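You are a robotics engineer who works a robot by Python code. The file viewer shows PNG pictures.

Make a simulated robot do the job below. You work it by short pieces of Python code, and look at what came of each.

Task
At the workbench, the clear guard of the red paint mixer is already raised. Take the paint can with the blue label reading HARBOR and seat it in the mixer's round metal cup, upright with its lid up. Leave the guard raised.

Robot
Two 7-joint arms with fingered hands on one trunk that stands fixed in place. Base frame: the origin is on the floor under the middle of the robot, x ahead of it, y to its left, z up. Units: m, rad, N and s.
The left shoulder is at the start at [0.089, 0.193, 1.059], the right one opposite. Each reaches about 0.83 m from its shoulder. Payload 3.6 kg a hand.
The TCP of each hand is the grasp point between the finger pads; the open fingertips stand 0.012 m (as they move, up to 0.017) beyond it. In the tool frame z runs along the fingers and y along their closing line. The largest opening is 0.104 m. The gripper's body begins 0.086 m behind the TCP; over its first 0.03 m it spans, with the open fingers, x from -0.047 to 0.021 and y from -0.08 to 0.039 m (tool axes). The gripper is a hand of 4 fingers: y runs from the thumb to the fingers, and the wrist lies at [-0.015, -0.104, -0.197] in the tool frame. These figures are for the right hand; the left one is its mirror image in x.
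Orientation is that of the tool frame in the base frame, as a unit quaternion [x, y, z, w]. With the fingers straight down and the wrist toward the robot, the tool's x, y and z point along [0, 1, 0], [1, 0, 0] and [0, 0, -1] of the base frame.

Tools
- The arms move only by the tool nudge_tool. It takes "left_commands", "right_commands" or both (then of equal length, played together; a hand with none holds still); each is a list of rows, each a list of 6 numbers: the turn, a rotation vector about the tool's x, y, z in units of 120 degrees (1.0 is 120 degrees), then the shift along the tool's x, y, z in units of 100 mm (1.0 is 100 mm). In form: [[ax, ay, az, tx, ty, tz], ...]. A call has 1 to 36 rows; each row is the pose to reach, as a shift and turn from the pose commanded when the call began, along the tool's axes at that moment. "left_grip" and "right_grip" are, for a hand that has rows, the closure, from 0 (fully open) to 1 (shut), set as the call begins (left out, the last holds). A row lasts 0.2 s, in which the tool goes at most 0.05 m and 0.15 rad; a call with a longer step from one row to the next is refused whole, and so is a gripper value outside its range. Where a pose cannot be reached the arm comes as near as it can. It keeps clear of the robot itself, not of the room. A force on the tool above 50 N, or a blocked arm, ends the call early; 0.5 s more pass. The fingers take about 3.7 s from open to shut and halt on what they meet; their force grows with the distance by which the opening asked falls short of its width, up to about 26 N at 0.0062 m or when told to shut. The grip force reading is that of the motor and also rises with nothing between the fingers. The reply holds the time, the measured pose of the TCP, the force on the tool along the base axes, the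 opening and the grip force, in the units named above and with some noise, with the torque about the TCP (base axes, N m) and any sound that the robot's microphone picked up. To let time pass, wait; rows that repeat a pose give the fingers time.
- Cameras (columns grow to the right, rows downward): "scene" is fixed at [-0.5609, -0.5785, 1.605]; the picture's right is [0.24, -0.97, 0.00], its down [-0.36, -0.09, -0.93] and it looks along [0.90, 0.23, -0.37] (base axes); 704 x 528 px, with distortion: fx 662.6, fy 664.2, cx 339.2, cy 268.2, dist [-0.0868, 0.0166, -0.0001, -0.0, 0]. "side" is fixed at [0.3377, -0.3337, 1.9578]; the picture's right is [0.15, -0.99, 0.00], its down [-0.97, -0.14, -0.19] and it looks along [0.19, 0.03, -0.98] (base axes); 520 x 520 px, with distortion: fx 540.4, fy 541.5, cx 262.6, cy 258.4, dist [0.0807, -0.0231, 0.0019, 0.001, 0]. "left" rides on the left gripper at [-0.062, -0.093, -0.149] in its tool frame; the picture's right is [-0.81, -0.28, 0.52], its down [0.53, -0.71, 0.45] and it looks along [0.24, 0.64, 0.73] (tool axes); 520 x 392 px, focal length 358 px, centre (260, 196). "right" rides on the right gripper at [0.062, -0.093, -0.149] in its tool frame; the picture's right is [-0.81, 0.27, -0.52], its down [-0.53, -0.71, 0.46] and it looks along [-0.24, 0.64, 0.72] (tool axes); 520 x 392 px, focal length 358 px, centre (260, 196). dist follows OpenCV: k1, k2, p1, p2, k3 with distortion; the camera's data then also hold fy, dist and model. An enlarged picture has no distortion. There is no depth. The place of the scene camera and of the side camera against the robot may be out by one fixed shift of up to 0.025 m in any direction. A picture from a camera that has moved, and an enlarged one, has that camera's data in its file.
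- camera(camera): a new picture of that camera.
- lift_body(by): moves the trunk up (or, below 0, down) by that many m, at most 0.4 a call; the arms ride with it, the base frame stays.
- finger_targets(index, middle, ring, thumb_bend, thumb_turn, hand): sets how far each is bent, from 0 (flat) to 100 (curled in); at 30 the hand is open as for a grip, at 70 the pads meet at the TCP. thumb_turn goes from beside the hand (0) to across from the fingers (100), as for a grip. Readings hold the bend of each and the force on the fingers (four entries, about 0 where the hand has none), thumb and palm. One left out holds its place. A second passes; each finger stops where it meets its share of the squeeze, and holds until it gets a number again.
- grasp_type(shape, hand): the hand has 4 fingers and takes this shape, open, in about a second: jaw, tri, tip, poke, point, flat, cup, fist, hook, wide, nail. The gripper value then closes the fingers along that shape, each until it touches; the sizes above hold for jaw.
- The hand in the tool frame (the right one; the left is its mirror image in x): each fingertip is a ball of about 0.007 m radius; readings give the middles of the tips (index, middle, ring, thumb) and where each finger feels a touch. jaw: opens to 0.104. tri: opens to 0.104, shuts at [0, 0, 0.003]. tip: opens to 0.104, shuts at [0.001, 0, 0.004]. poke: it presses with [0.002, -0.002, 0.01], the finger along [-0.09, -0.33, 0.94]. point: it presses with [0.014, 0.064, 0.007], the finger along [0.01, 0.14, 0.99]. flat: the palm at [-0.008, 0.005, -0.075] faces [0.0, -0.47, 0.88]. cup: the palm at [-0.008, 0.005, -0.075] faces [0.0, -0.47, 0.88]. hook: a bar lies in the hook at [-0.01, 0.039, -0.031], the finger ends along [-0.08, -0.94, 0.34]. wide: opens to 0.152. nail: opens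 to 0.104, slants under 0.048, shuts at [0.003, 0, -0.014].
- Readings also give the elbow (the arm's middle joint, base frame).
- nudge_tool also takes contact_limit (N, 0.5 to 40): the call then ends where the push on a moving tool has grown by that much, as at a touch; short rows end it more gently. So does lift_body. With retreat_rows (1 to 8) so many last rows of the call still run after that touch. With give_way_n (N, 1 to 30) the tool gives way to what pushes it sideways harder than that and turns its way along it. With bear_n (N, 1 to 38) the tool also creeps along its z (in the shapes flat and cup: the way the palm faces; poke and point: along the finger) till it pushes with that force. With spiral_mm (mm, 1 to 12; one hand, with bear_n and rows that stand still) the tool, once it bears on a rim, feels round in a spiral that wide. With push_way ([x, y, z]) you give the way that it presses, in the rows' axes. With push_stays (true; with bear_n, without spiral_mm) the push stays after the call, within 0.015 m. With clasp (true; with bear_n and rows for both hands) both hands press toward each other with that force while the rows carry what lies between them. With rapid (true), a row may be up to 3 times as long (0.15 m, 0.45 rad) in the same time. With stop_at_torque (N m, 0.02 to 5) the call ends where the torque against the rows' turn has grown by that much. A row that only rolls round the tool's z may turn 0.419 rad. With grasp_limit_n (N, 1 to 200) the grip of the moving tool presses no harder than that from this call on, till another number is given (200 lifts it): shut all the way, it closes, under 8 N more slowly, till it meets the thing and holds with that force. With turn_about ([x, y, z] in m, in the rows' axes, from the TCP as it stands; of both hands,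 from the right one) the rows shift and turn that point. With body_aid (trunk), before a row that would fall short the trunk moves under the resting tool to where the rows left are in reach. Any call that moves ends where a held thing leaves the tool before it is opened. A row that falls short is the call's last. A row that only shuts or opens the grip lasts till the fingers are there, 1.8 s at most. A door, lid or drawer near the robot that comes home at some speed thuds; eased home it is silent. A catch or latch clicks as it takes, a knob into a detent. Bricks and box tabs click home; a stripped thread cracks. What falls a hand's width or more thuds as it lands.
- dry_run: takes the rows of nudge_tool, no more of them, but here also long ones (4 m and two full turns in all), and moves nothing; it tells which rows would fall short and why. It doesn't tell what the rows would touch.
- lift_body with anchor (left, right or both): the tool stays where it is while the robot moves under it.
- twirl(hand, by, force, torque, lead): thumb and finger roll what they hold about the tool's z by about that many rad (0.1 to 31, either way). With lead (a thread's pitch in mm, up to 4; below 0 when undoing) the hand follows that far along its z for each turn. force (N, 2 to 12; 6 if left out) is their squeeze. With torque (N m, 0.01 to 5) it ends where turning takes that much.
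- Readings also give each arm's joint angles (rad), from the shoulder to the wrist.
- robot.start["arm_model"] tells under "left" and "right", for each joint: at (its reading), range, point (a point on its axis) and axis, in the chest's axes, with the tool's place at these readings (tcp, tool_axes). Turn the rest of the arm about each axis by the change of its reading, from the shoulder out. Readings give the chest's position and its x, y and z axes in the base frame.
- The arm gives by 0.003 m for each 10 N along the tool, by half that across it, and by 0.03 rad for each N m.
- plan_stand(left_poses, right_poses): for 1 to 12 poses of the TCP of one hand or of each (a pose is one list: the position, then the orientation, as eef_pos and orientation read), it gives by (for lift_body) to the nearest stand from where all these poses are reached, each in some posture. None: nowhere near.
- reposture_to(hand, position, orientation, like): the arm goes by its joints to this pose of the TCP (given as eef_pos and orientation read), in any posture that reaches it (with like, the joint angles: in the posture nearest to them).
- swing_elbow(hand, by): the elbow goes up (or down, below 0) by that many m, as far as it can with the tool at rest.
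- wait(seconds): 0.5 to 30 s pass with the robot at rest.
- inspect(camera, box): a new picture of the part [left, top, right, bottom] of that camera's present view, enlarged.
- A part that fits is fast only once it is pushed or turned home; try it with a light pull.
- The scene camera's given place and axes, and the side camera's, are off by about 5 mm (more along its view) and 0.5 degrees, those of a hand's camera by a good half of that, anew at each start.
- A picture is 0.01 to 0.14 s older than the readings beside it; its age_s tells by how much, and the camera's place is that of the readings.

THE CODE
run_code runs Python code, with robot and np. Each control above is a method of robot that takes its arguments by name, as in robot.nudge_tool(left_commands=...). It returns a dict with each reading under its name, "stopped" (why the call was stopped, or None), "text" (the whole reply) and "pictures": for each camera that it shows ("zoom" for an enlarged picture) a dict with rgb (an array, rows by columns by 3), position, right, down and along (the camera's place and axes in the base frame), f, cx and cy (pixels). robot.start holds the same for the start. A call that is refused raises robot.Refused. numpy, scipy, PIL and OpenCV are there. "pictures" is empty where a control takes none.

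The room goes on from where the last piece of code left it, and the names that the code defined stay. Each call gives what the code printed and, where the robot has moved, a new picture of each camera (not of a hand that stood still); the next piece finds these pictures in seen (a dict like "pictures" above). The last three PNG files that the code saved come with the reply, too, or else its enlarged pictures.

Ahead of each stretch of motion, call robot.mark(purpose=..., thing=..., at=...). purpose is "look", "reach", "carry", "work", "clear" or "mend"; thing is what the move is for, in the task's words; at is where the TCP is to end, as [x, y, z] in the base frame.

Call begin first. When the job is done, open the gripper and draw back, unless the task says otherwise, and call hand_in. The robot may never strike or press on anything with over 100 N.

Request:
begin()

```text
The code runs in /workdir/runs/start0.
t: 0.0
left_eef_pos: [0.4838, -0.0384, 1.191]
left_orientation: [0.706, 0.708, -0.001, -0.001]
left_wrist_force: [-0.3, -1.0, -0.2]
left_moment: [-0.03, 0.02, 0.03]
left_finger_gap: 0.1035
left_grasp_force: 0.1
left_shape: jaw
left_bend: [30.0, 30.0, 30.0, 30.0, 97.0]
left_finger forces: [0.0, 0.0, 0.0, 0.1, 0.0, 0.1]
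left_fingertips: [[-0.0066, 0.0579, 0.0035], [0.0115, 0.0581, 0.0042], [0.0289, 0.0604, 0.0005], [-0.0001, -0.0591, 0.0021]]
left_joint angles: [2.693, 0.145, -1.086, 1.436, 1.361, -2.011, 1.215]
left_elbow: [0.3528, 0.2134, 1.2234]
right_eef_pos: [0.2618, -0.407, 1.2353]
right_orientation: [0.705, 0.709, -0.001, 0.001]
right_wrist_force: [-0.3, -0.5, -1.0]
right_moment: [0.02, 0.0, 0.03]
right_finger_gap: 0.1039
right_grasp_force: 0.1
right_shape: jaw
right_bend: [30.0, 30.0, 30.0, 30.0, 97.0]
right_finger forces: [0.1, 0.1, 0.0, 0.1, 0.0, 0.1]
right_fingertips: [[0.0058, 0.0576, 0.0029], [-0.0108, 0.0592, 0.0035], [-0.0283, 0.0589, -0.0006], [0.0001, -0.059, 0.0021]]
right_joint angles: [1.419, 2.286, 0.019, 1.679, 2.3, -1.677, 0.091]
right_elbow: [-0.0401, -0.4277, 1.222]
trunk travel left (down, up): [-0.287, 0.249]
chest position: [0.0724, 0.0007, 1.0699]
chest axes: [[0.8204, 0.0003, -0.5718], [-0.0004, 1.0, 0.0], [0.5718, 0.0002, 0.8204]]
at 0 s; pictures: scene, right, left, side
```

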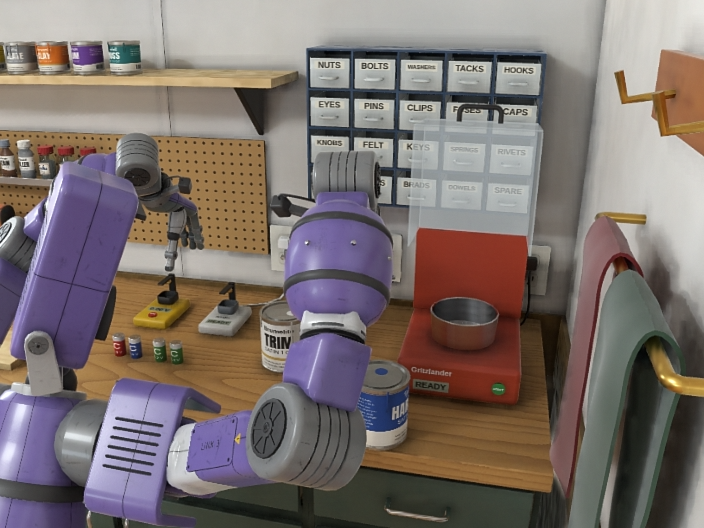

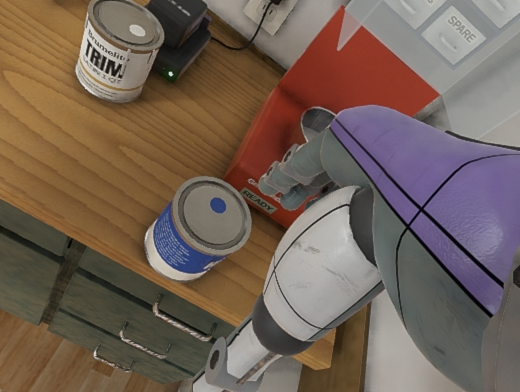

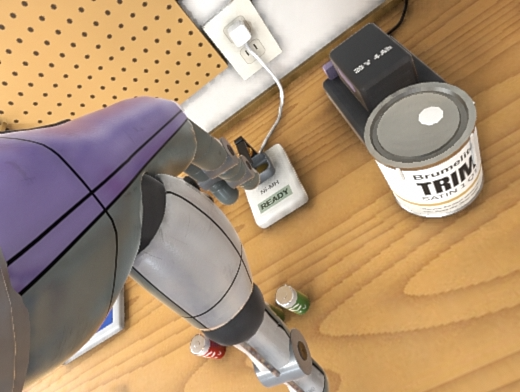

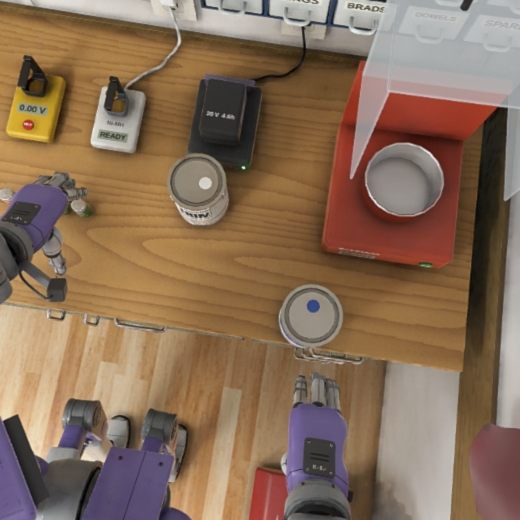

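```python
import json
from PIL import Image
S=robot.start
print([k for k in S.keys()])
P=S['pictures']
for k,v in P.items():
    print(k,{a:(b if a!='rgb' else b.shape) for a,b in v.items()})
print(S['arm_model']['right'])
Z={}
def zoom(cam,box,name):
    r=robot.inspect(camera=cam,box=box)
    z=r['pictures']['zoom']; Z[name]=z
    Image.fromarray(z['rgb']).save(name+'.png')
    print(name,{a:(b if a!='rgb' else b.shape) for a,b in z.items()})
    return z
zoom('scene',[320,340,440,460],'sc_can')
zoom('side',[261,266,361,366],'si_can')
zoom('right',[128,160,268,300],'r_can')
```

```text
['stopped', 'text', 't', 'left_eef_pos', 'left_orientation', 'left_wrist_force', 'left_moment', 'left_finger_gap', 'left_grasp_force', 'left_shape', 'left_bend', 'left_finger forces', 'left_fingertips', 'left_joint angles', 'left_elbow', 'right_eef_pos', 'right_orientation', 'right_wrist_force', 'right_moment', 'right_finger_gap', 'right_grasp_force', 'right_shape', 'right_bend', 'right_finger forces', 'right_fingertips', 'right_joint angles', 'right_elbow', 'trunk travel left (down, up)', 'chest position', 'chest axes', 'pictures', 'arm_model']
scene {'position': array([-0.5609, -0.5785,  1.605 ]), 'right': array([ 0.2429, -0.9701,  0.    ]), 'down': array([-0.3574, -0.0895, -0.9296]), 'along': array([ 0.9018,  0.2258, -0.3685]), 'f': 662.6, 'cx': 339.2, 'cy': 268.2, 'fy': 664.2, 'dist': array([-0.0868,  0.0166, -0.0001, -0.    ,  0.    ]), 'model': 'radial', 'age_s': 0.116, 'rgb': (528, 704, 3)}
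right {'position': array([ 0.169 , -0.3443,  1.3836]), 'right': array([ 0.2788, -0.8081,  0.5189]), 'down': array([-0.7105, -0.5372, -0.4546]), 'along': array([ 0.6461, -0.242 , -0.7239]), 'f': 358.1, 'cx': 260.0, 'cy': 196.0, 'age_s': 0.123, 'rgb': (392, 520, 3)}
left {'position': array([ 0.3904, -0.1006,  1.3402]), 'right': array([-0.2736, -0.8108, -0.5175]), 'down': array([-0.7142,  0.5316, -0.4553]), 'along': array([ 0.6443,  0.245 , -0.7245]), 'f': 358.1, 'cx': 260.0, 'cy': 196.0, 'age_s': 0.105, 'rgb': (392, 520, 3)}
side {'position': array([ 0.3377, -0.3337,  1.9578]), 'right': array([ 0.1473, -0.9891,  0.    ]), 'down': array([-0.9712, -0.1446, -0.1892]), 'along': array([ 0.1872,  0.0279, -0.9819]), 'f': 540.4, 'cx': 262.6, 'cy': 258.4, 'fy': 541.5, 'dist': array([ 0.0807, -0.0231,  0.0019,  0.001 ,  0.    ]), 'model': 'radial', 'age_s': 0.129, 'rgb': (520, 520, 3)}
{'at': [1.41878, 2.2869, 0.01868, 1.67866, 2.30104, -1.67709, 0.09146], 'range': [[-1.15192, 2.96706], [-0.40143, 2.56563], [-2.56563, 2.56563], [0.03491, 2.51327], [-2.86234, 2.86234], [-2.00713, 2.00713], [-3.00197, 3.00197]], 'point': [[0.02, -0.1246, 0.0], [0.02, -0.1926, 0.0], [-0.0407, -0.2632, 0.0093], [-0.1784, -0.4276, 0.0599], [-0.1778, -0.4409, 0.1556], [-0.1373, -0.4226, 0.3464], [-0.085, -0.4225, 0.3293]], 'axis': [[0.0, -1.0, 0.0], [-0.1514, 0.0, -0.9885], [-0.6489, -0.7544, 0.0994], [-0.7484, 0.6563, 0.0958], [0.2066, 0.0934, 0.974], [0.0296, -0.9956, 0.0892], [0.9505, 0.0005, -0.3107]], 'slides': [False, False, False, False, False, False, False], 'tcp': [0.0612, -0.4076, 0.2443], 'tool_axes': [[-0.0013, 1.0, -0.0024], [0.8201, 0.0024, 0.5721], [0.5721, -0.0012, -0.8201]]}
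sc_can {'position': array([-0.5609, -0.5785,  1.605 ]), 'right': array([ 0.2429, -0.9701,  0.    ]), 'down': array([-0.3574, -0.0895, -0.9296]), 'along': array([ 0.9018,  0.2258, -0.3685]), 'f': 2862.8, 'cx': 173.8, 'cy': -309.7, 'age_s': 0.116, 'rgb': (525, 704, 3)}
si_can {'position': array([ 0.3377, -0.3337,  1.9578]), 'right': array([ 0.1473, -0.9891,  0.    ]), 'down': array([-0.9712, -0.1446, -0.1892]), 'along': array([ 0.1872,  0.0279, -0.9819]), 'f': 2819.6, 'cx': 8.3, 'cy': -38.7, 'age_s': 0.129, 'rgb': (520, 520, 3)}
r_can {'position': array([ 0.169 , -0.3443,  1.3836]), 'right': array([ 0.2788, -0.8081,  0.5189]), 'down': array([-0.7105, -0.5372, -0.4546]), 'along': array([ 0.6461, -0.242 , -0.7239]), 'f': 1002.8, 'cx': 433.6, 'cy': 100.8, 'age_s': 0.123, 'rgb': (392, 520, 3)}
at 0 s; pictures: sc_can.png, si_can.png, r_can.png
```

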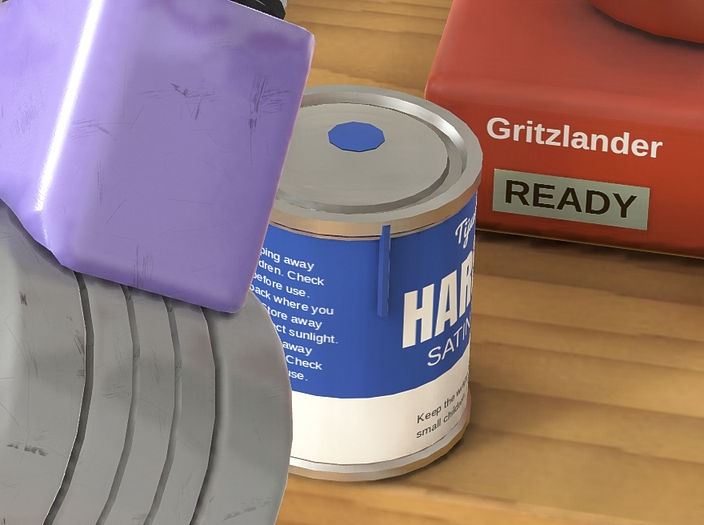

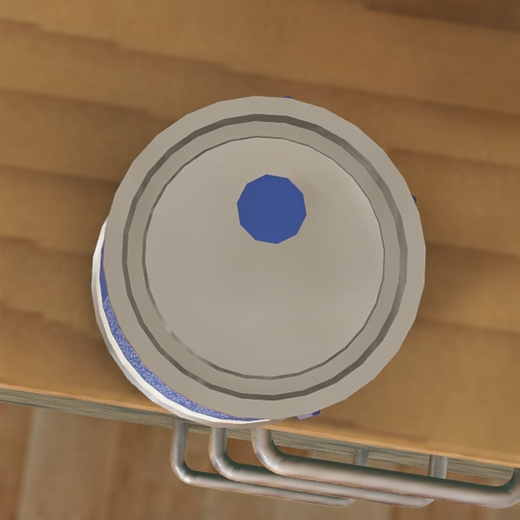

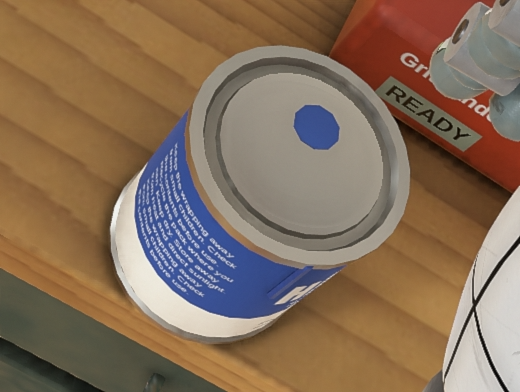

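```python
zoom('scene',[390,260,550,380],'sc_cup')
zoom('side',[345,120,465,240],'si_cup')
zoom('side',[300,0,520,280],'si_mix')
```

```text
sc_cup {'position': array([-0.5609, -0.5785,  1.605 ]), 'right': array([ 0.2429, -0.9701,  0.    ]), 'down': array([-0.3574, -0.0895, -0.9296]), 'along': array([ 0.9018,  0.2258, -0.3685]), 'f': 2873.0, 'cx': -220.5, 'cy': 35.7, 'age_s': 0.116, 'rgb': (525, 704, 3)}
si_cup {'position': array([ 0.3377, -0.3337,  1.9578]), 'right': array([ 0.1473, -0.9891,  0.    ]), 'down': array([-0.9712, -0.1446, -0.1892]), 'along': array([ 0.1872,  0.0279, -0.9819]), 'f': 2360.8, 'cx': -355.8, 'cy': 600.0, 'age_s': 0.129, 'rgb': (520, 520, 3)}
si_mix {'position': array([ 0.3377, -0.3337,  1.9578]), 'right': array([ 0.1473, -0.9891,  0.    ]), 'down': array([-0.9712, -0.1446, -0.1892]), 'along': array([ 0.1872,  0.0279, -0.9819]), 'f': 1019.1, 'cx': 28.9, 'cy': 479.3, 'age_s': 0.129, 'rgb': (520, 520, 3)}
at 0 s; pictures: sc_cup.png, si_cup.png, si_mix.png
```

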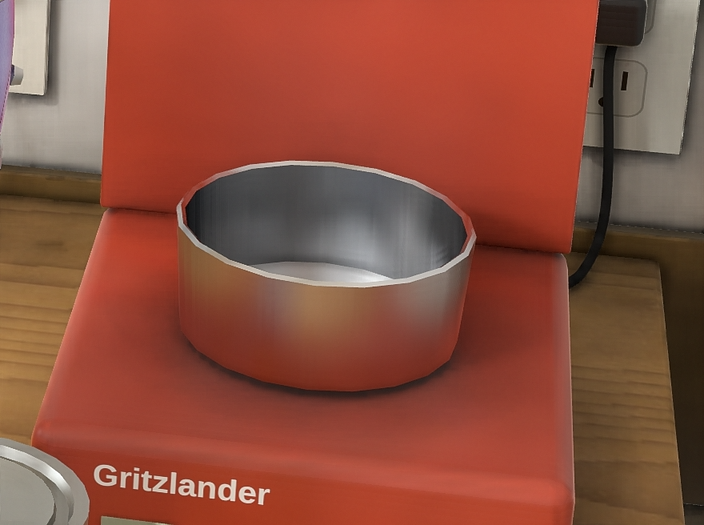

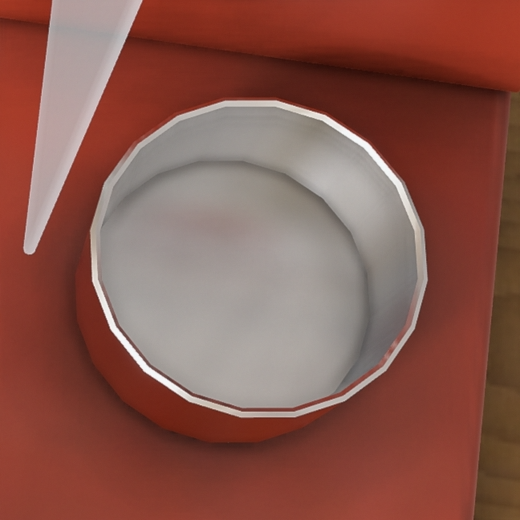

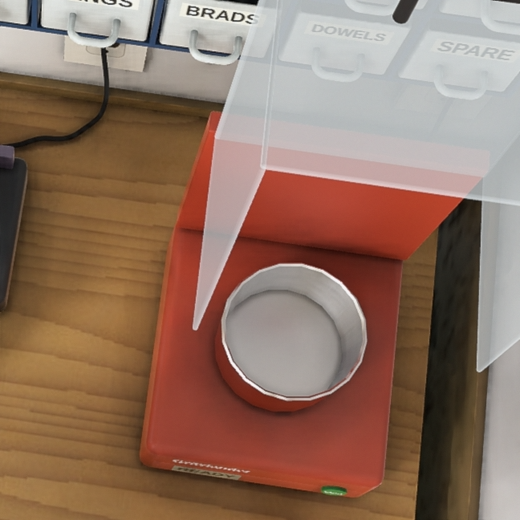

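```python
zoom('scene',[0,10,160,100],'sc_shelf')
zoom('scene',[350,80,620,420],'sc_mix')
zoom('right',[200,0,480,240],'r_mix')
```

```text
sc_shelf {'position': array([-0.5609, -0.5785,  1.605 ]), 'right': array([ 0.2429, -0.9701,  0.    ]), 'down': array([-0.3574, -0.0895, -0.9296]), 'along': array([ 0.9018,  0.2258, -0.3685]), 'f': 2740.3, 'cx': 1453.8, 'cy': 1165.4, 'age_s': 0.116, 'rgb': (525, 704, 3)}
sc_mix {'position': array([-0.5609, -0.5785,  1.605 ]), 'right': array([ 0.2429, -0.9701,  0.    ]), 'down': array([-0.3574, -0.0895, -0.9296]), 'along': array([ 0.9018,  0.2258, -0.3685]), 'f': 1003.5, 'cx': 126.3, 'cy': 290.7, 'age_s': 0.116, 'rgb': (525, 704, 3)}
r_mix {'position': array([ 0.169 , -0.3443,  1.3836]), 'right': array([ 0.2788, -0.8081,  0.5189]), 'down': array([-0.7105, -0.5372, -0.4546]), 'along': array([ 0.6461, -0.242 , -0.7239]), 'f': 584.9, 'cx': 129.3, 'cy': 320.1, 'age_s': 0.123, 'rgb': (392, 520, 3)}
at 0 s; pictures: sc_shelf.png, sc_mix.png, r_mix.png
```

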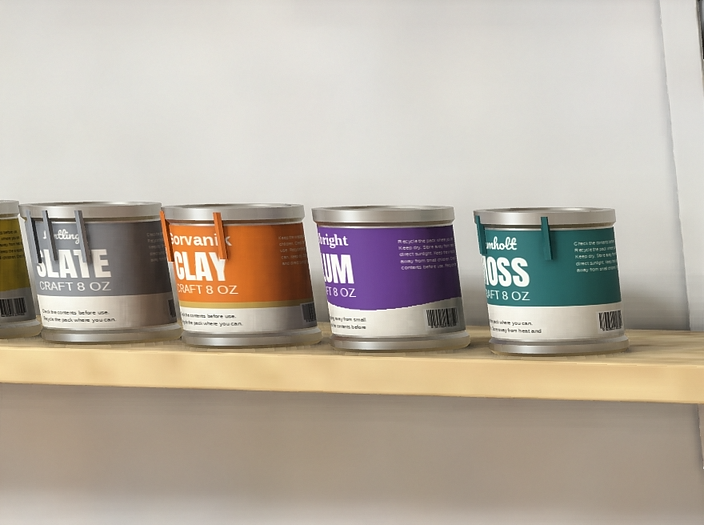

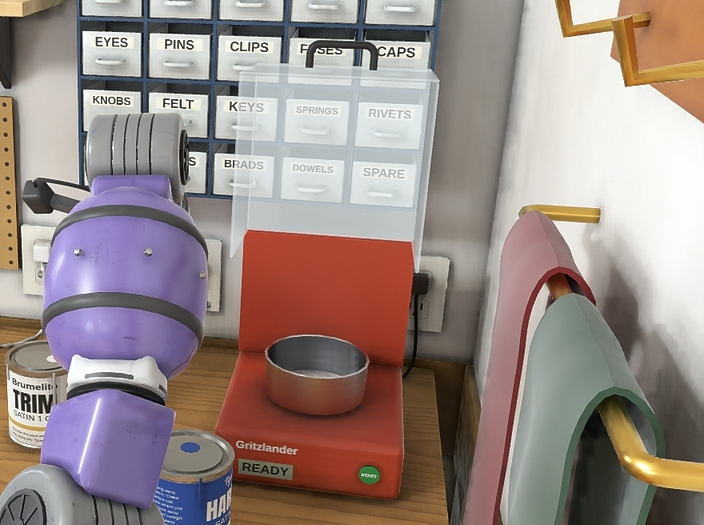

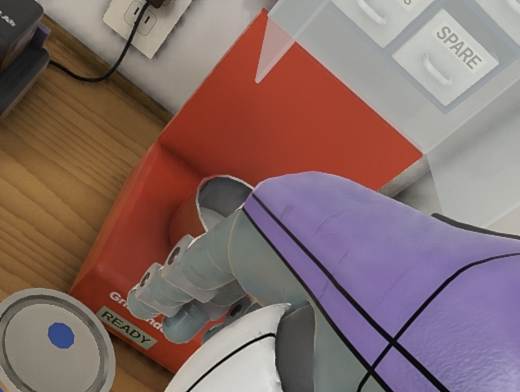

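```python
import cv2
from scipy.spatial.transform import Rotation as Rot
from scipy.optimize import least_squares
for k in P: Z[k]=P[k]
def ray(c,uv):
    u,v=uv
    if 'dist' in c:
        K=np.array([[c['f'],0,c['cx']],[0,c['fy'],c['cy']],[0,0,1]])
        x,y=cv2.undistortPoints(np.array([[[u,v]]],float),K,np.array(c['dist']))[0,0]
    else:
        x=(u-c['cx'])/c['f']; y=(v-c['cy'])/c['f']
    d=x*np.array(c['right'])+y*np.array(c['down'])+np.array(c['along'])
    return np.array(c['position']),d/np.linalg.norm(d)
def proj(c,p):
    p=np.atleast_2d(p)-c['position']
    q=np.stack([p@c['right'],p@c['down'],p@c['along']],1)
    if 'dist' in c:
        K=np.array([[c['f'],0,c['cx']],[0,c['fy'],c['cy']],[0,0,1]])
        return cv2.projectPoints(q,np.zeros(3),np.zeros(3),K,np.array(c['dist']))[0][:,0]
    return np.stack([c['cx']+c['f']*q[:,0]/q[:,2],c['cy']+c['f']*q[:,1]/q[:,2]],1)
def tri(obs,Z=Z):
    A=np.zeros((3,3));b=np.zeros(3);rs=[]
    for n,uv in obs:
        o,d=ray(Z[n],uv);M=np.eye(3)-np.outer(d,d);A+=M;b+=M@o;rs.append((o,M))
    p=np.linalg.solve(A,b)
    return p.round(4),[round(float(np.linalg.norm(M@(p-o))),4) for o,M in rs]
def onz(n,uv,z,Z=Z):
    o,d=ray(Z[n],uv);return o+d*(z-o[2])/d[2]
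print('dot',tri([('sc_can',(356,136)),('si_can',(271,209))]),tri([('sc_can',(356,136)),('si_can',(271,209)),('r_can',(317,127))]))
print('trim dot',tri([('right',(137,30)),('left',(430,116))]),tri([('side',(205,183)),('right',(137,30)),('left',(430,116))]))
print('guard tip',tri([('si_mix',(196,329)),('sc_mix',(231,257))]),tri([('si_mix',(196,329)),('sc_mix',(231,257)),('r_mix',(259,82))]))
zoom('side',[160,140,260,240],'si_trim')
zoom('right',[60,0,200,105],'r_trim')
zoom('left',[340,70,520,220],'l_trim')
```

```text
dot (array([ 0.4475, -0.405 ,  1.0049]), [0.0022, 0.0022]) (array([ 0.4457, -0.4101,  1.0096]), [0.0075, 0.0038, 0.0102])
trim dot (array([ 0.6368, -0.1947,  1.0189]), [0.0026, 0.0026]) (array([ 0.6367, -0.1908,  1.0206]), [0.0075, 0.0045, 0.0048])
guard tip (array([ 0.6257, -0.4216,  1.18  ]), [0.0043, 0.0043]) (array([ 0.6207, -0.4264,  1.1872]), [0.0036, 0.0102, 0.0106])
si_trim {'position': array([ 0.3377, -0.3337,  1.9578]), 'right': array([ 0.1473, -0.9891,  0.    ]), 'down': array([-0.9712, -0.1446, -0.1892]), 'along': array([ 0.1872,  0.0279, -0.9819]), 'f': 2815.1, 'cx': 533.3, 'cy': 614.5, 'age_s': 0.129, 'rgb': (520, 520, 3)}
r_trim {'position': array([ 0.169 , -0.3443,  1.3836]), 'right': array([ 0.2788, -0.8081,  0.5189]), 'down': array([-0.7105, -0.5372, -0.4546]), 'along': array([ 0.6461, -0.242 , -0.7239]), 'f': 1330.2, 'cx': 742.9, 'cy': 728.0, 'age_s': 0.123, 'rgb': (392, 520, 3)}
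l_trim {'position': array([ 0.3904, -0.1006,  1.3402]), 'right': array([-0.2736, -0.8108, -0.5175]), 'down': array([-0.7142,  0.5316, -0.4553]), 'along': array([ 0.6443,  0.245 , -0.7245]), 'f': 935.9, 'cx': -159.5, 'cy': 329.3, 'age_s': 0.105, 'rgb': (392, 520, 3)}
at 0 s; pictures: si_trim.png, r_trim.png, l_trim.png
```

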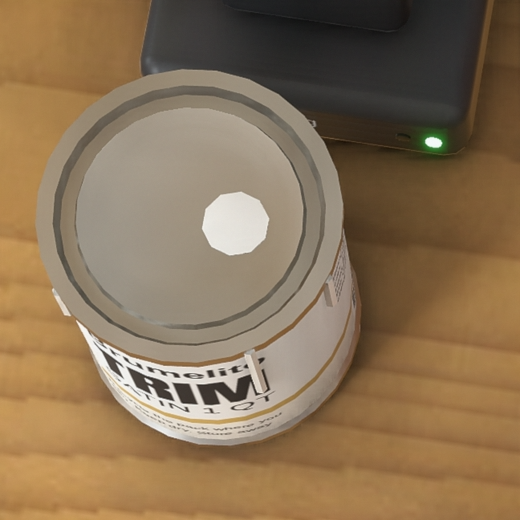

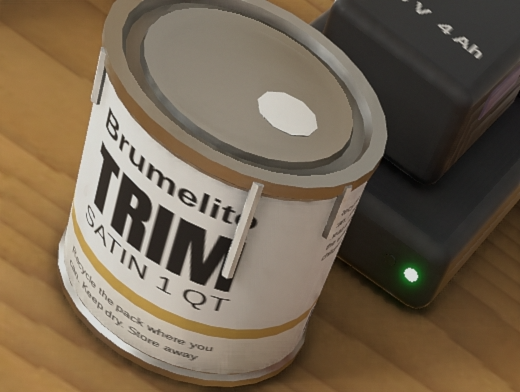

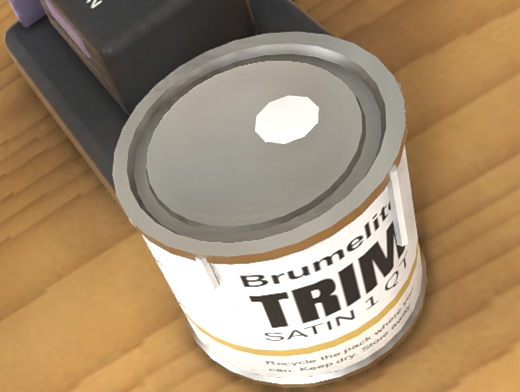

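```python
zoom('scene',[100,250,270,378],'sc_left')
zoom('side',[0,70,170,240],'si_left')
zoom('left',[140,130,400,380],'l_left')
```

```text
sc_left {'position': array([-0.5609, -0.5785,  1.605 ]), 'right': array([ 0.2429, -0.9701,  0.    ]), 'down': array([-0.3574, -0.0895, -0.9296]), 'along': array([ 0.9018,  0.2258, -0.3685]), 'f': 2686.2, 'cx': 983.8, 'cy': 74.5, 'age_s': 0.116, 'rgb': (525, 704, 3)}
si_left {'position': array([ 0.3377, -0.3337,  1.9578]), 'right': array([ 0.1473, -0.9891,  0.    ]), 'down': array([-0.9712, -0.1446, -0.1892]), 'along': array([ 0.1872,  0.0279, -0.9819]), 'f': 1672.1, 'cx': 801.9, 'cy': 576.6, 'age_s': 0.129, 'rgb': (520, 520, 3)}
l_left {'position': array([ 0.3904, -0.1006,  1.3402]), 'right': array([-0.2736, -0.8108, -0.5175]), 'down': array([-0.7142,  0.5316, -0.4553]), 'along': array([ 0.6443,  0.245 , -0.7245]), 'f': 561.5, 'cx': 244.3, 'cy': 103.5, 'age_s': 0.105, 'rgb': (392, 520, 3)}
at 0 s; pictures: sc_left.png, si_left.png, l_left.png
```

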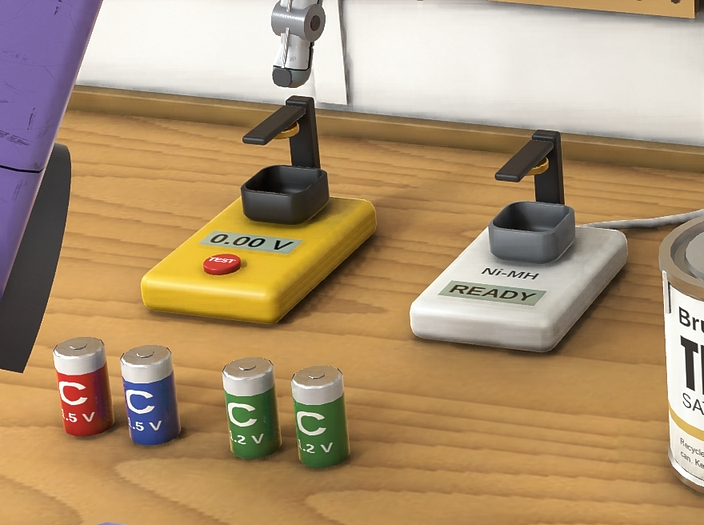

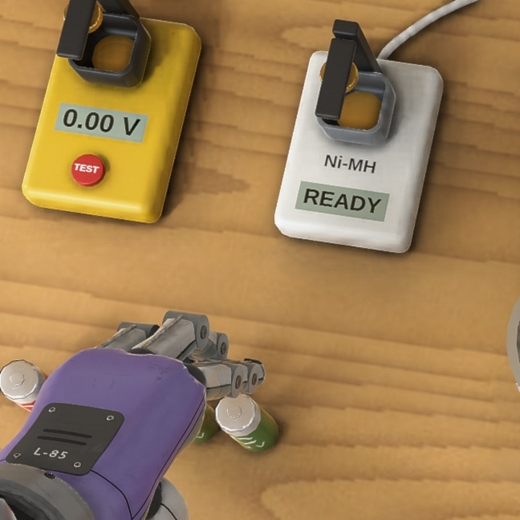

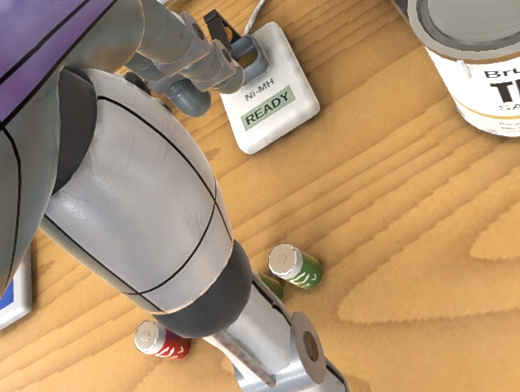

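```python
zoom('side',[315,190,465,340],'si_front')
zoom('scene',[390,330,560,440],'sc_front')
zoom('side',[266,355,366,455],'si_hand')
```

```text
si_front {'position': array([ 0.3377, -0.3337,  1.9578]), 'right': array([ 0.1473, -0.9891,  0.    ]), 'down': array([-0.9712, -0.1446, -0.1892]), 'along': array([ 0.1872,  0.0279, -0.9819]), 'f': 1881.8, 'cx': -179.4, 'cy': 237.3, 'age_s': 0.129, 'rgb': (520, 520, 3)}
sc_front {'position': array([-0.5609, -0.5785,  1.605 ]), 'right': array([ 0.2429, -0.9701,  0.    ]), 'down': array([-0.3574, -0.0895, -0.9296]), 'along': array([ 0.9018,  0.2258, -0.3685]), 'f': 2689.6, 'cx': -206.5, 'cy': -216.3, 'age_s': 0.116, 'rgb': (525, 704, 3)}
si_hand {'position': array([ 0.3377, -0.3337,  1.9578]), 'right': array([ 0.1473, -0.9891,  0.    ]), 'down': array([-0.9712, -0.1446, -0.1892]), 'along': array([ 0.1872,  0.0279, -0.9819]), 'f': 2826.5, 'cx': -17.4, 'cy': -497.4, 'age_s': 0.129, 'rgb': (520, 520, 3)}
at 0 s; pictures: si_front.png, sc_front.png, si_hand.png
```

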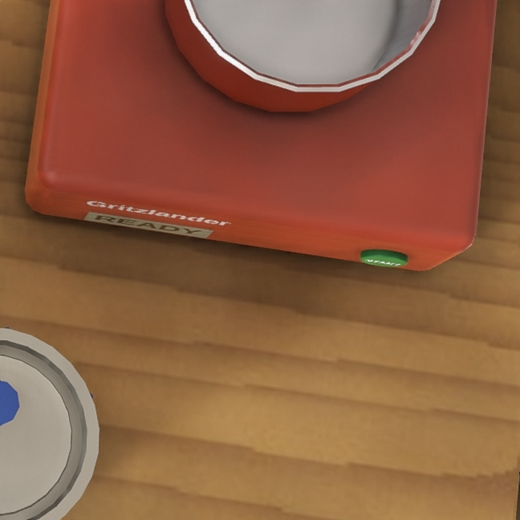

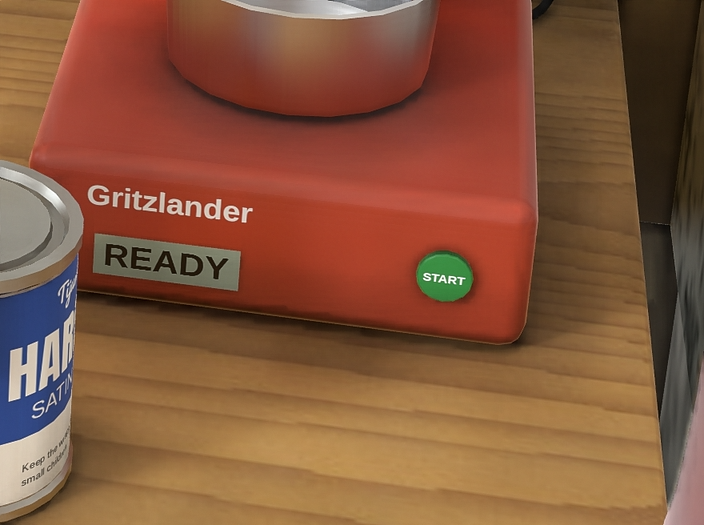

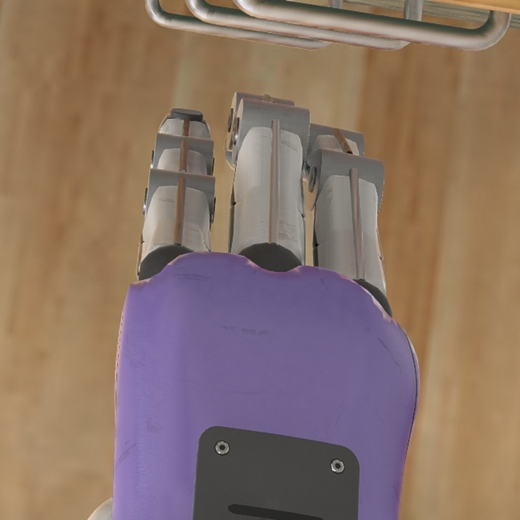

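```python
zoom('scene',[360,400,580,528],'sc_edge')
zoom('right',[80,200,380,392],'r_edge')
zoom('side',[280,260,480,460],'si_edge')
```

```text
sc_edge {'position': array([-0.5609, -0.5785,  1.605 ]), 'right': array([ 0.2429, -0.9701,  0.    ]), 'down': array([-0.3574, -0.0895, -0.9296]), 'along': array([ 0.9018,  0.2258, -0.3685]), 'f': 2064.7, 'cx': -65.2, 'cy': -357.4, 'age_s': 0.116, 'rgb': (525, 704, 3)}
r_edge {'position': array([ 0.169 , -0.3443,  1.3836]), 'right': array([ 0.2788, -0.8081,  0.5189]), 'down': array([-0.7105, -0.5372, -0.4546]), 'along': array([ 0.6461, -0.242 , -0.7239]), 'f': 620.8, 'cx': 312.0, 'cy': 52.3, 'age_s': 0.123, 'rgb': (392, 520, 3)}
si_edge {'position': array([ 0.3377, -0.3337,  1.9578]), 'right': array([ 0.1473, -0.9891,  0.    ]), 'down': array([-0.9712, -0.1446, -0.1892]), 'along': array([ 0.1872,  0.0279, -0.9819]), 'f': 1423.6, 'cx': -45.2, 'cy': -3.7, 'age_s': 0.129, 'rgb': (520, 520, 3)}
at 0 s; pictures: sc_edge.png, r_edge.png, si_edge.png
```

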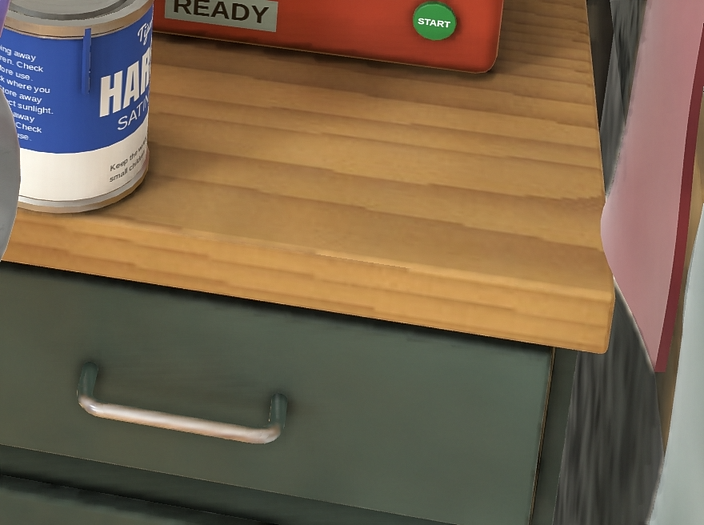

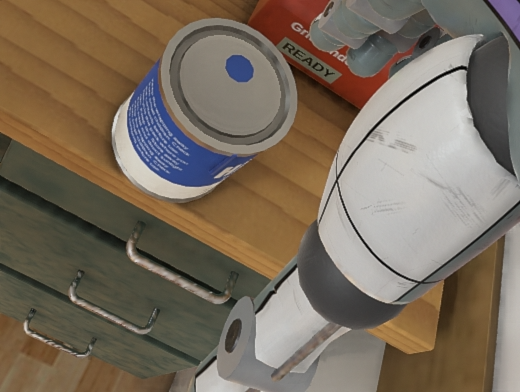

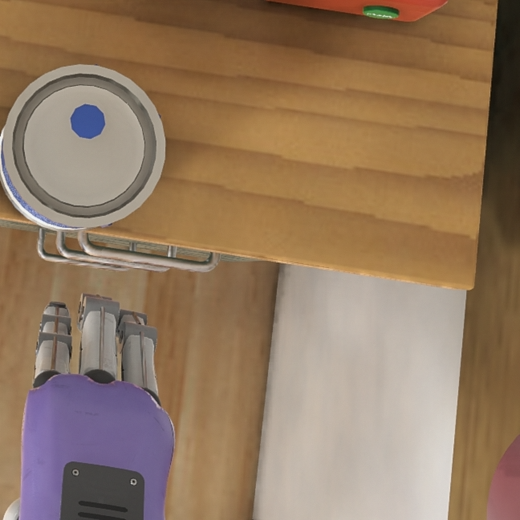

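```python
def camof(n):
    return {'sc':'scene','si':'side','r':'right','l':'left'}.get(n.split('_')[0],n)
marks={
'dot':[('sc_can',(356,136)),('si_can',(271,209)),('r_can',(317,127))],
'tdot':[('si_trim',(235.5,223.5)),('r_trim',(287.5,113.5)),('l_trim',(287,119.5))],
'led':[('si_trim',(433,142)),('r_trim',(411,274))],
'gtip':[('si_mix',(196,329)),('sc_mix',(231,257)),('r_mix',(259,82))],
'ready':[('sc_left',(492,293)),('si_left',(342.5,201.5)),('l_left',(268,108))],
'gbat':[('sc_left',(317,373)),('si_left',(236,413)),('l_left',(284.5,259))],
'rbat':[('sc_left',(78,344)),('si_left',(18,380)),('l_left',(148,335))],
'test':[('sc_left',(222,261)),('si_left',(86,168))],
'mready':[('sc_front',(167,262)),('si_front',(148,225.5)),('r_can',(428,114))],
'start':[('sc_front',(444,279)),('si_front',(384,262))],
'drip':[('si_trim',(262,392)),('r_trim',(229,277)),('l_trim',(409,253))],
'corner':[('sc_edge',(606,352)),('r_edge',(433,350))],
'hL':[('sc_edge',(88,405)),('r_edge',(133,255)),('si_edge',(86,249))],
'hR':[('sc_edge',(273,434)),('r_edge',(222,297)),('si_edge',(211,266))],
}
names=list(marks)
p0=np.array([tri(marks[n])[0] for n in names])
cams=['scene','side','right','left']
def adj(c,dp,dr):
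    c=dict(c);Rm=Rot.from_rotvec(dr).as_matrix()
    c['position']=np.array(c['position'])+dp
    for k in('right','down','along'):c[k]=Rm@np.array(c[k])
    return c
def corr(x):
    out={}
    for i,k in enumerate(cams):
        out[k]=(x[3+6*i:6+6*i]+(x[:3] if i<2 else 0),x[6+6*i:9+6*i])
    return out
Rr=Rot.from_quat(S['right_orientation']);Rl=Rot.from_quat(S['left_orientation'])
known=[('si_hand',(184,130),np.array(S['right_eef_pos'])+Rr.apply(S['right_fingertips'][0]),0.002),
       ('sc_left',(291,70),np.array(S['left_eef_pos'])+Rl.apply(S['left_fingertips'][3]),0.002)]
def res(x):
    C=corr(x);r=list(x[:3]/0.012)
    for i in range(4):
        r+=list(x[3+6*i:6+6*i]/(0.004 if i<2 else 0.002))+list(x[6+6*i:9+6*i]/np.radians(0.35 if i<2 else 0.2))
    pts=x[27:].reshape(-1,3)
    for n,p in zip(names,pts):
        for z,uv in marks[n]:
            c=adj(Z[z],*C[camof(z)]);d=np.linalg.norm(p-c['position'])
            r+=list((proj(c,p)[0]-uv)/c['f']*d/(0.002 if n in('gtip','corner','hL','hR') else 0.0008))
    for z,uv,p,s in known:
        c=adj(Z[z],*C[camof(z)]);d=np.linalg.norm(p-c['position'])
        r+=list((proj(c,p)[0]-uv)/c['f']*d/s)
    return np.array(r)
sol=least_squares(res,np.r_[np.zeros(27),p0.ravel()],x_scale=0.01)
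print(sol.cost,np.round(sol.fun,1))
C=corr(sol.x)
for k in C:print(k,C[k][0].round(4),np.degrees(C[k][1]).round(2))
for n,p in zip(names,sol.x[27:].reshape(-1,3)):print(n,p.round(4))
ZA={n:adj(Z[n],*C[camof(n)]) for n in Z}
def fitcirc(obs,x0,ZZ=None):
    ZZ=ZZ or ZA
    def f(x):
        t=np.linspace(0,2*np.pi,1440);pts=np.stack([x[0]+x[3]*np.cos(t),x[1]+x[3]*np.sin(t),0*t+x[2]],1);r=[]
        for n,uvs in obs:
            q=proj(ZZ[n],pts);d=np.linalg.norm(x[:3]-ZZ[n]['position'])/ZZ[n]['f']
            for uv in uvs:r.append(cv2.pointPolygonTest(q.astype(np.float32),(float(uv[0]),float(uv[1])),True)*d*1000)
        return r
    s=least_squares(f,x0,diff_step=1e-3);return s.x.round(4),np.round(s.fun,1)
print('can top',fitcirc([('si_can',[(265,96),(425,258),(265,418),(104,258),(150,144),(380,144),(380,370)]),('sc_can',[(482,160),(350,86),(345,221),(440,106)]),('r_can',[(285,45),(409,165),(315,256),(196,135)])],[0.43,-0.41,1.02,0.055]))
print('cup top',fitcirc([('si_cup',[(250,99),(427,255),(270,417),(91,255),(135,146),(388,369),(375,148),(145,371)]),('sc_cup',[(177,208),(477,236),(300,161),(350,286),(415,180),(225,263)])],[0.65,-0.55,1.03,0.067]))
```

```text
47.74213524670036 [-0.2 -0.7  0.6  0.6 -0.1  0.6 -0.7 -0.5 -0.8 -0.7 -0.1 -0.3 -0.8 -0.2
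  0.3 -0.  -0.5  0.5  0.7 -0.4 -1.1 -0.3  0.1  0.6  0.4  0.4  0.5 -0.9
  0.8  0.1  0.3  1.1 -0.6 -0.2 -0.8  0.8 -0.7  1.   1.5 -0.2 -0.   0.1
  0.1 -0.3  0.3  0.8  0.2 -0.2 -0.6  0.6 -0.3 -0.4 -0.4  0.5  0.8  0.3
  0.1  0.2  0.2 -0.6  0.2  0.1  0.2  0.3  0.1 -0.6  0.  -0.3 -0.1  0.3
 -0.1 -1.   1.  -0.2  0.   1.5 -0.4  0.1 -0.  -0.1  0.  -0.2  0.5 -1.7
  1.1 -0.4 -2.3  3.6 -3.7 -4.9  1.4 -0.5  0.2  0.2 -0.3  0.5  0.2 -1.6
  0.5  1.4  0.7  0.2 -0.6  0.4  0.9  0.1 -1.2]
scene [ 0.0002 -0.0093  0.0094] [-0.25 -0.18 -0.28]
side [-0.005  -0.0094  0.0058] [-0.27 -0.08  0.09]
right [-0.0001 -0.0009  0.0011] [ 0.15 -0.09 -0.21]
left [-0.0007  0.0001  0.0012] [0.07 0.09 0.11]
dot [ 0.4433 -0.4202  1.0197]
tdot [ 0.6374 -0.196   1.019 ]
led [ 0.7114 -0.2516  0.9241]
gtip [ 0.6196 -0.437   1.1941]
ready [0.7372 0.0204 0.9232]
gbat [0.5779 0.0488 0.9484]
rbat [0.5789 0.1899 0.9469]
test [0.734  0.1919 0.9247]
mready [ 0.5656 -0.4988  0.9288]
start [ 0.5616 -0.6281  0.9425]
drip [ 0.5906 -0.2087  0.9682]
corner [ 0.3794 -0.7324  0.875 ]
hL [ 0.3673 -0.4533  0.7808]
hR [ 0.3706 -0.5556  0.7791]
can top (array([ 0.4281, -0.4201,  1.0226,  0.0531]), array([ 0.1, -0.1, -1.2, -0.9,  0.1, -0.6, -0.5, -0.8,  0.5, -0. , -0.3,
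        0.3,  1.4,  1.9,  0.6]))
cup top (array([ 0.6899, -0.5489,  1.04  ,  0.069 ]), array([ 0.3, -0.3,  0.9,  0.2,  0.6, -0.5, -0.2,  0.1, -0.9,  0.2, -0. ,
        0.3, -0.2, -1. ]))
at 0 s; pictures: none, as the robot has not moved
```

```python
marks.pop('corner');names=list(marks)
p0=np.array([tri(marks[n])[0] for n in names])
sol=least_squares(res,np.r_[np.zeros(27),p0.ravel()],x_scale=0.01)
print(sol.cost)
C=corr(sol.x)
for k in C:print(k,C[k][0].round(4),np.degrees(C[k][1]).round(2))
for n,p in zip(names,sol.x[27:].reshape(-1,3)):print(n,p.round(4))
ZA={n:adj(Z[n],*C[camof(n)]) for n in Z}
cantop=[('si_can',[(265,96),(425,258),(265,418),(104,258),(150,144),(380,144),(380,370)]),('sc_can',[(482,160),(350,86),(345,221),(440,106)]),('r_can',[(285,45),(409,165),(315,256),(196,135)])]
cuptop=[('si_cup',[(250,99),(427,255),(270,417),(91,255),(135,146),(388,369),(375,148),(145,371)]),('sc_cup',[(177,208),(477,236),(300,161),(350,286),(415,180),(225,263)])]
print('can top',fitcirc(cantop,[0.43,-0.41,1.02,0.055]))
print('cup top',fitcirc(cuptop,[0.65,-0.55,1.03,0.067]))
def circ(x,y,z,r):
    t=np.linspace(0,2*np.pi,100);return np.stack([x+r*np.cos(t),y+r*np.sin(t),0*t+z],1)
def draw(c,curves,name):
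    im=np.ascontiguousarray(c['rgb']).copy()
    cols=[(0,255,0),(255,0,255),(0,255,255),(255,255,0),(255,0,0)]
    for i,cv in enumerate(curves):
        q=proj(c,np.array(cv));cv2.polylines(im,[np.round(q*16).astype(np.int32)],False,cols[i%5],1,cv2.LINE_AA,4)
    if name: Image.fromarray(im).save(name+'.png')
    return im
ct=fitcirc(cantop,[0.43,-0.41,1.02,0.055])[0];cu=fitcirc(cuptop,[0.65,-0.55,1.03,0.067])[0]
def cat(ims,name):
    h=max(i.shape[0] for i in ims)
    Image.fromarray(np.hstack([np.pad(i,((0,h-i.shape[0]),(0,0),(0,0))) for i in ims])).save(name+'.png')
cat([draw(ZA[n],[circ(*ct),circ(ct[0],ct[1],0.9,ct[3])],None) for n in('sc_can','si_can','r_can')],'o1')
cat([draw(ZA[n],[circ(*cu),circ(cu[0],cu[1],0.98,cu[3]),circ(cu[0],cu[1],0.985,cu[3]-0.003)],None) for n in('sc_cup','si_cup','r_mix')],'o2')
print('guard topL',tri([('si_mix',(265,168)),('sc_mix',(245,231))],ZA))
print('col topL front',tri([('si_mix',(217,140)),('sc_mix',(245,231))],ZA))
print('col topR front',tri([('si_mix',(483,178)),('sc_mix',(413,241)),('r_mix',(422,156))],ZA))
print('guard R tip',onz('si_mix',(479,371),1.194,ZA))
```

```text
14.694129385594655
scene [-0.0021 -0.0094  0.0059] [ 0.06 -0.25 -0.45]
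side [-0.005  -0.01    0.0045] [-0.23 -0.09  0.16]
right [-0.0003 -0.0006  0.0013] [-0.02 -0.02 -0.07]
left [-0.001   0.0004  0.0007] [0.13 0.08 0.04]
dot [ 0.4436 -0.4203  1.0179]
tdot [ 0.6371 -0.1956  1.018 ]
led [ 0.7115 -0.2511  0.9226]
gtip [ 0.6202 -0.437   1.1929]
ready [0.7356 0.0198 0.9252]
gbat [0.5767 0.0481 0.9504]
rbat [0.5773 0.1882 0.9501]
test [0.7316 0.1899 0.9285]
mready [ 0.5661 -0.4988  0.9267]
start [ 0.5625 -0.6282  0.9386]
drip [ 0.5904 -0.2084  0.9668]
hL [ 0.3671 -0.4532  0.7791]
hR [ 0.3706 -0.5556  0.777 ]
can top (array([ 0.4285, -0.4201,  1.0206,  0.0531]), array([ 0.2, -0. , -1.4, -1. ,  0.1, -0.4, -0.5, -0.4,  0.7, -0.5,  0.2,
       -0.2,  0.4,  2.1,  1.1]))
cup top (array([ 0.6909, -0.5492,  1.0369,  0.0692]), array([ 0.4, -0. ,  0.9, -0. ,  0.5, -0.3, -0. , -0.1, -0.5, -0.3, -0.2,
        0.2, -0.2, -0.7]))
guard topL (array([ 0.761 , -0.4566,  1.1891]), [0.0209, 0.0209])
col topL front (array([ 0.7969, -0.4349,  1.1712]), [0.0026, 0.0026])
col topR front (array([ 0.7971, -0.6624,  1.1719]), [0.0002, 0.0016, 0.0015])
guard R tip [ 0.61930505 -0.66115523  1.194     ]
at 0 s; pictures: o1.png, o2.png
```

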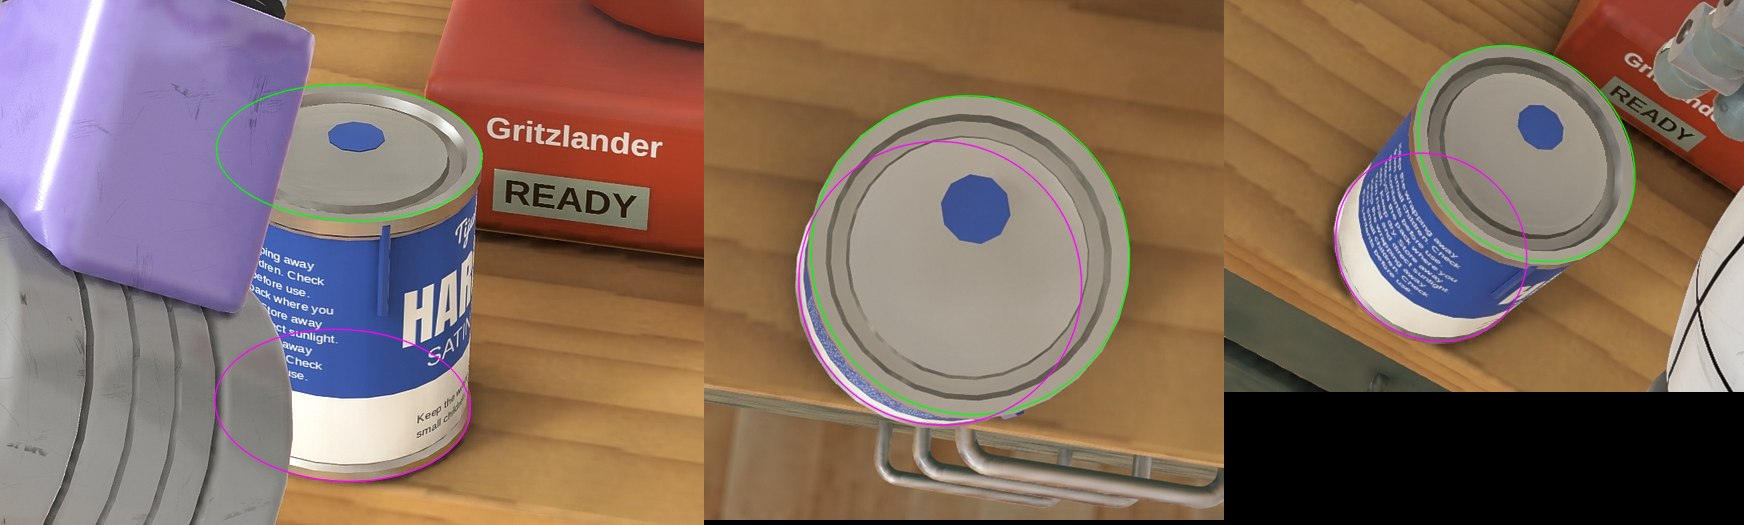

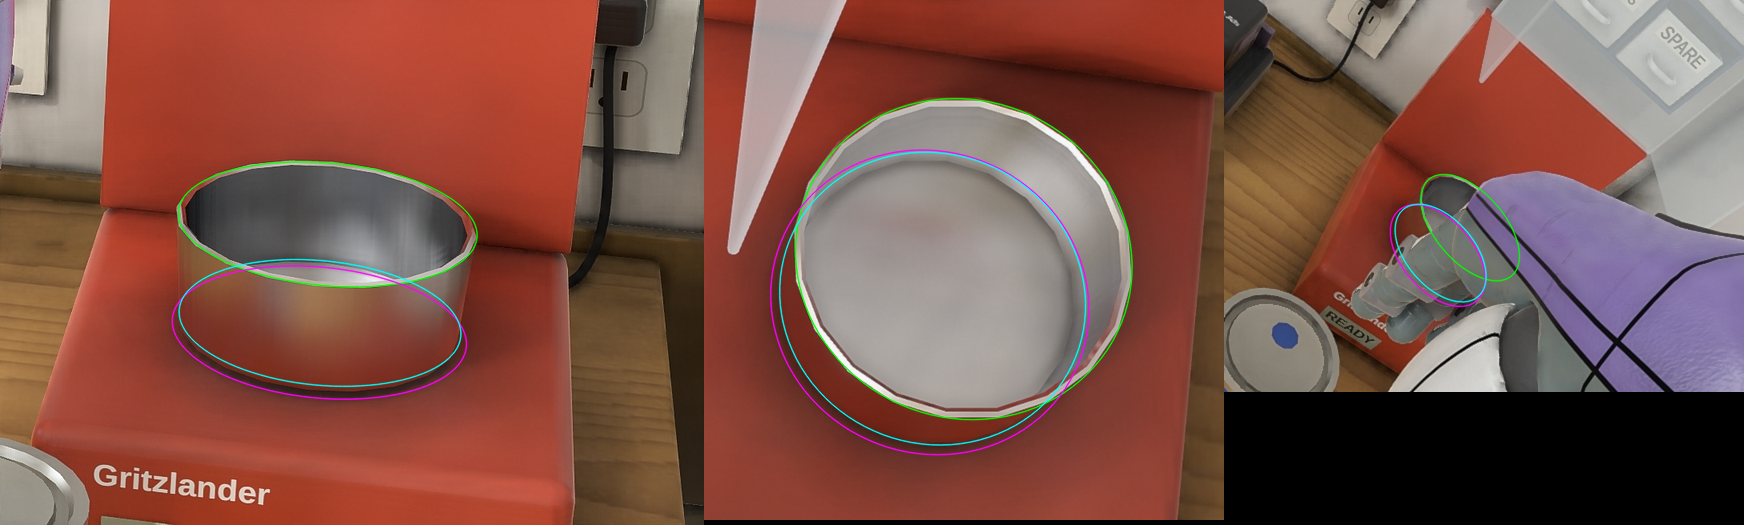

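```python
def fitzr(obs,x,y,z0,r0):
    def f(v):
        t=np.linspace(0,2*np.pi,1440);pts=np.stack([x+v[1]*np.cos(t),y+v[1]*np.sin(t),0*t+v[0]],1);r=[]
        for n,uvs in obs:
            q=proj(ZA[n],pts)
            for uv in uvs:r.append(cv2.pointPolygonTest(q.astype(np.float32),(float(uv[0]),float(uv[1])),True))
        return r
    s=least_squares(f,[z0,r0],diff_step=1e-3);return s.x.round(4),s.fun.round(1)
print('floor',fitzr([('si_cup',[(222,161),(290,176),(350,232),(370,295),(150,180)]),('sc_cup',[(300,262),(350,268),(385,277)])],cu[0],cu[1],0.985,0.062))
print('inner rim',fitzr([('si_cup',[(250,107),(418,255),(270,408),(100,255)]),('sc_cup',[(185,208),(469,236),(300,166),(350,281)])],cu[0],cu[1],1.037,0.065))
zoom('side',[340,0,520,120],'si_roof');ZA['si_roof']=adj(Z['si_roof'],*C['side'])
def onplane(n,uv,ax,val):
    o,d=ray(ZA[n],uv);return (o+d*(val-o[ax])/d[ax]).round(3)
print('roof front L',onplane('sc_mix',(240,72),1,-0.437),'R',onplane('sc_mix',(440,82),1,-0.661),'back L',onplane('sc_mix',(257,63),1,-0.437))
print('towel',tri([('side',(490,426)),('scene',(603,217))],ZA))
print('bench edge',onz('si_edge',(470,287),0.9,ZA),onz('side',(10,303),0.9,ZA))
def ori(phi,psi):
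    phi,psi=np.radians([phi,psi]);f=np.array([np.cos(psi),np.sin(psi),0]);u=np.array([0,0,1.])
    z=f*np.sin(phi)-u*np.cos(phi);y=np.array([np.sin(psi),-np.cos(psi),0]);x=np.cross(y,z)
    return Rot.from_matrix(np.stack([x,y,z],1))
def rows_for(poses,p0,R0):
    return [list(np.r_[(R0.inv()*R).as_rotvec()/np.radians(120),R0.inv().apply(np.array(p)-p0)/0.1]) for p,R in poses]
pS=np.array(S['right_eef_pos']);RS=Rot.from_quat(S['right_orientation'])
for phi,ps1,ps2 in[(65,50,20),(65,40,25),(55,50,25),(0,90,65)]:
    poses=[((0.38,-0.46,1.06),ori(phi,ps1)),((0.43,-0.417,0.996),ori(phi,ps1)),((0.45,-0.45,1.15),ori(phi,ps1)),((0.693,-0.547,1.15),ori(phi,ps2)),((0.693,-0.547,1.08),ori(phi,ps2))]
    print(phi,ps1,ps2,robot.dry_run(right_commands=rows_for(poses,pS,RS))['text'])
```

```text
floor (array([0.9851, 0.0619]), array([ 0. , -1.3,  0. ,  0.8,  0.2, -0.7,  0.5,  0.6]))
inner rim (array([1.0371, 0.0653]), array([ 0.3, -0.2,  1.7, -0.6, -1.5, -1. ,  1.7,  1.2]))
si_roof {'position': array([ 0.3377, -0.3337,  1.9578]), 'right': array([ 0.1473, -0.9891,  0.    ]), 'down': array([-0.9712, -0.1446, -0.1892]), 'along': array([ 0.1872,  0.0279, -0.9819]), 'f': 1596.5, 'cx': -224.7, 'cy': 769.2, 'age_s': 0.129, 'rgb': (520, 520, 3)}
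roof front L [ 0.631 -0.437  1.42 ] R [ 0.584 -0.661  1.425] back L [ 0.808 -0.437  1.404]
towel (array([ 0.3031, -0.6688,  1.3414]), [0.0642, 0.0642])
bench edge [ 0.37930405 -0.72274757  0.9       ] [0.37659375 0.15356887 0.9       ]
65 50 20 every row is in reach
right fingertips at the last pose, as now bent (base frame): [[0.718, -0.601, 1.084], [0.712, -0.605, 1.069], [0.702, -0.608, 1.055], [0.675, -0.493, 1.08]]
65 40 25 every row is in reach
right fingertips at the last pose, as now bent (base frame): [[0.722, -0.599, 1.084], [0.717, -0.603, 1.069], [0.707, -0.607, 1.055], [0.67, -0.494, 1.08]]
55 50 25 every row is in reach
right fingertips at the last pose, as now bent (base frame): [[0.723, -0.599, 1.083], [0.715, -0.604, 1.069], [0.703, -0.609, 1.057], [0.67, -0.494, 1.079]]
0 90 65 right hand would fall short: row 4, 5 (row 4: joint 2 at its end (1 is at the shoulder); short by 0.076 m and 0.122 rad; no clear posture reaches the last pose from here; it does with the tool turned by [-0.227, -0.471, 0.0] rad about the base axes; with body_aid the robot looks for a place from which the rows are in reach)
right fingertips at the last pose, as now bent (base frame): [[0.748, -0.568, 1.077], [0.742, -0.584, 1.076], [0.735, -0.599, 1.08], [0.64, -0.524, 1.078]]
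at 0 s; pictures: scene, side, si_roof.png
```

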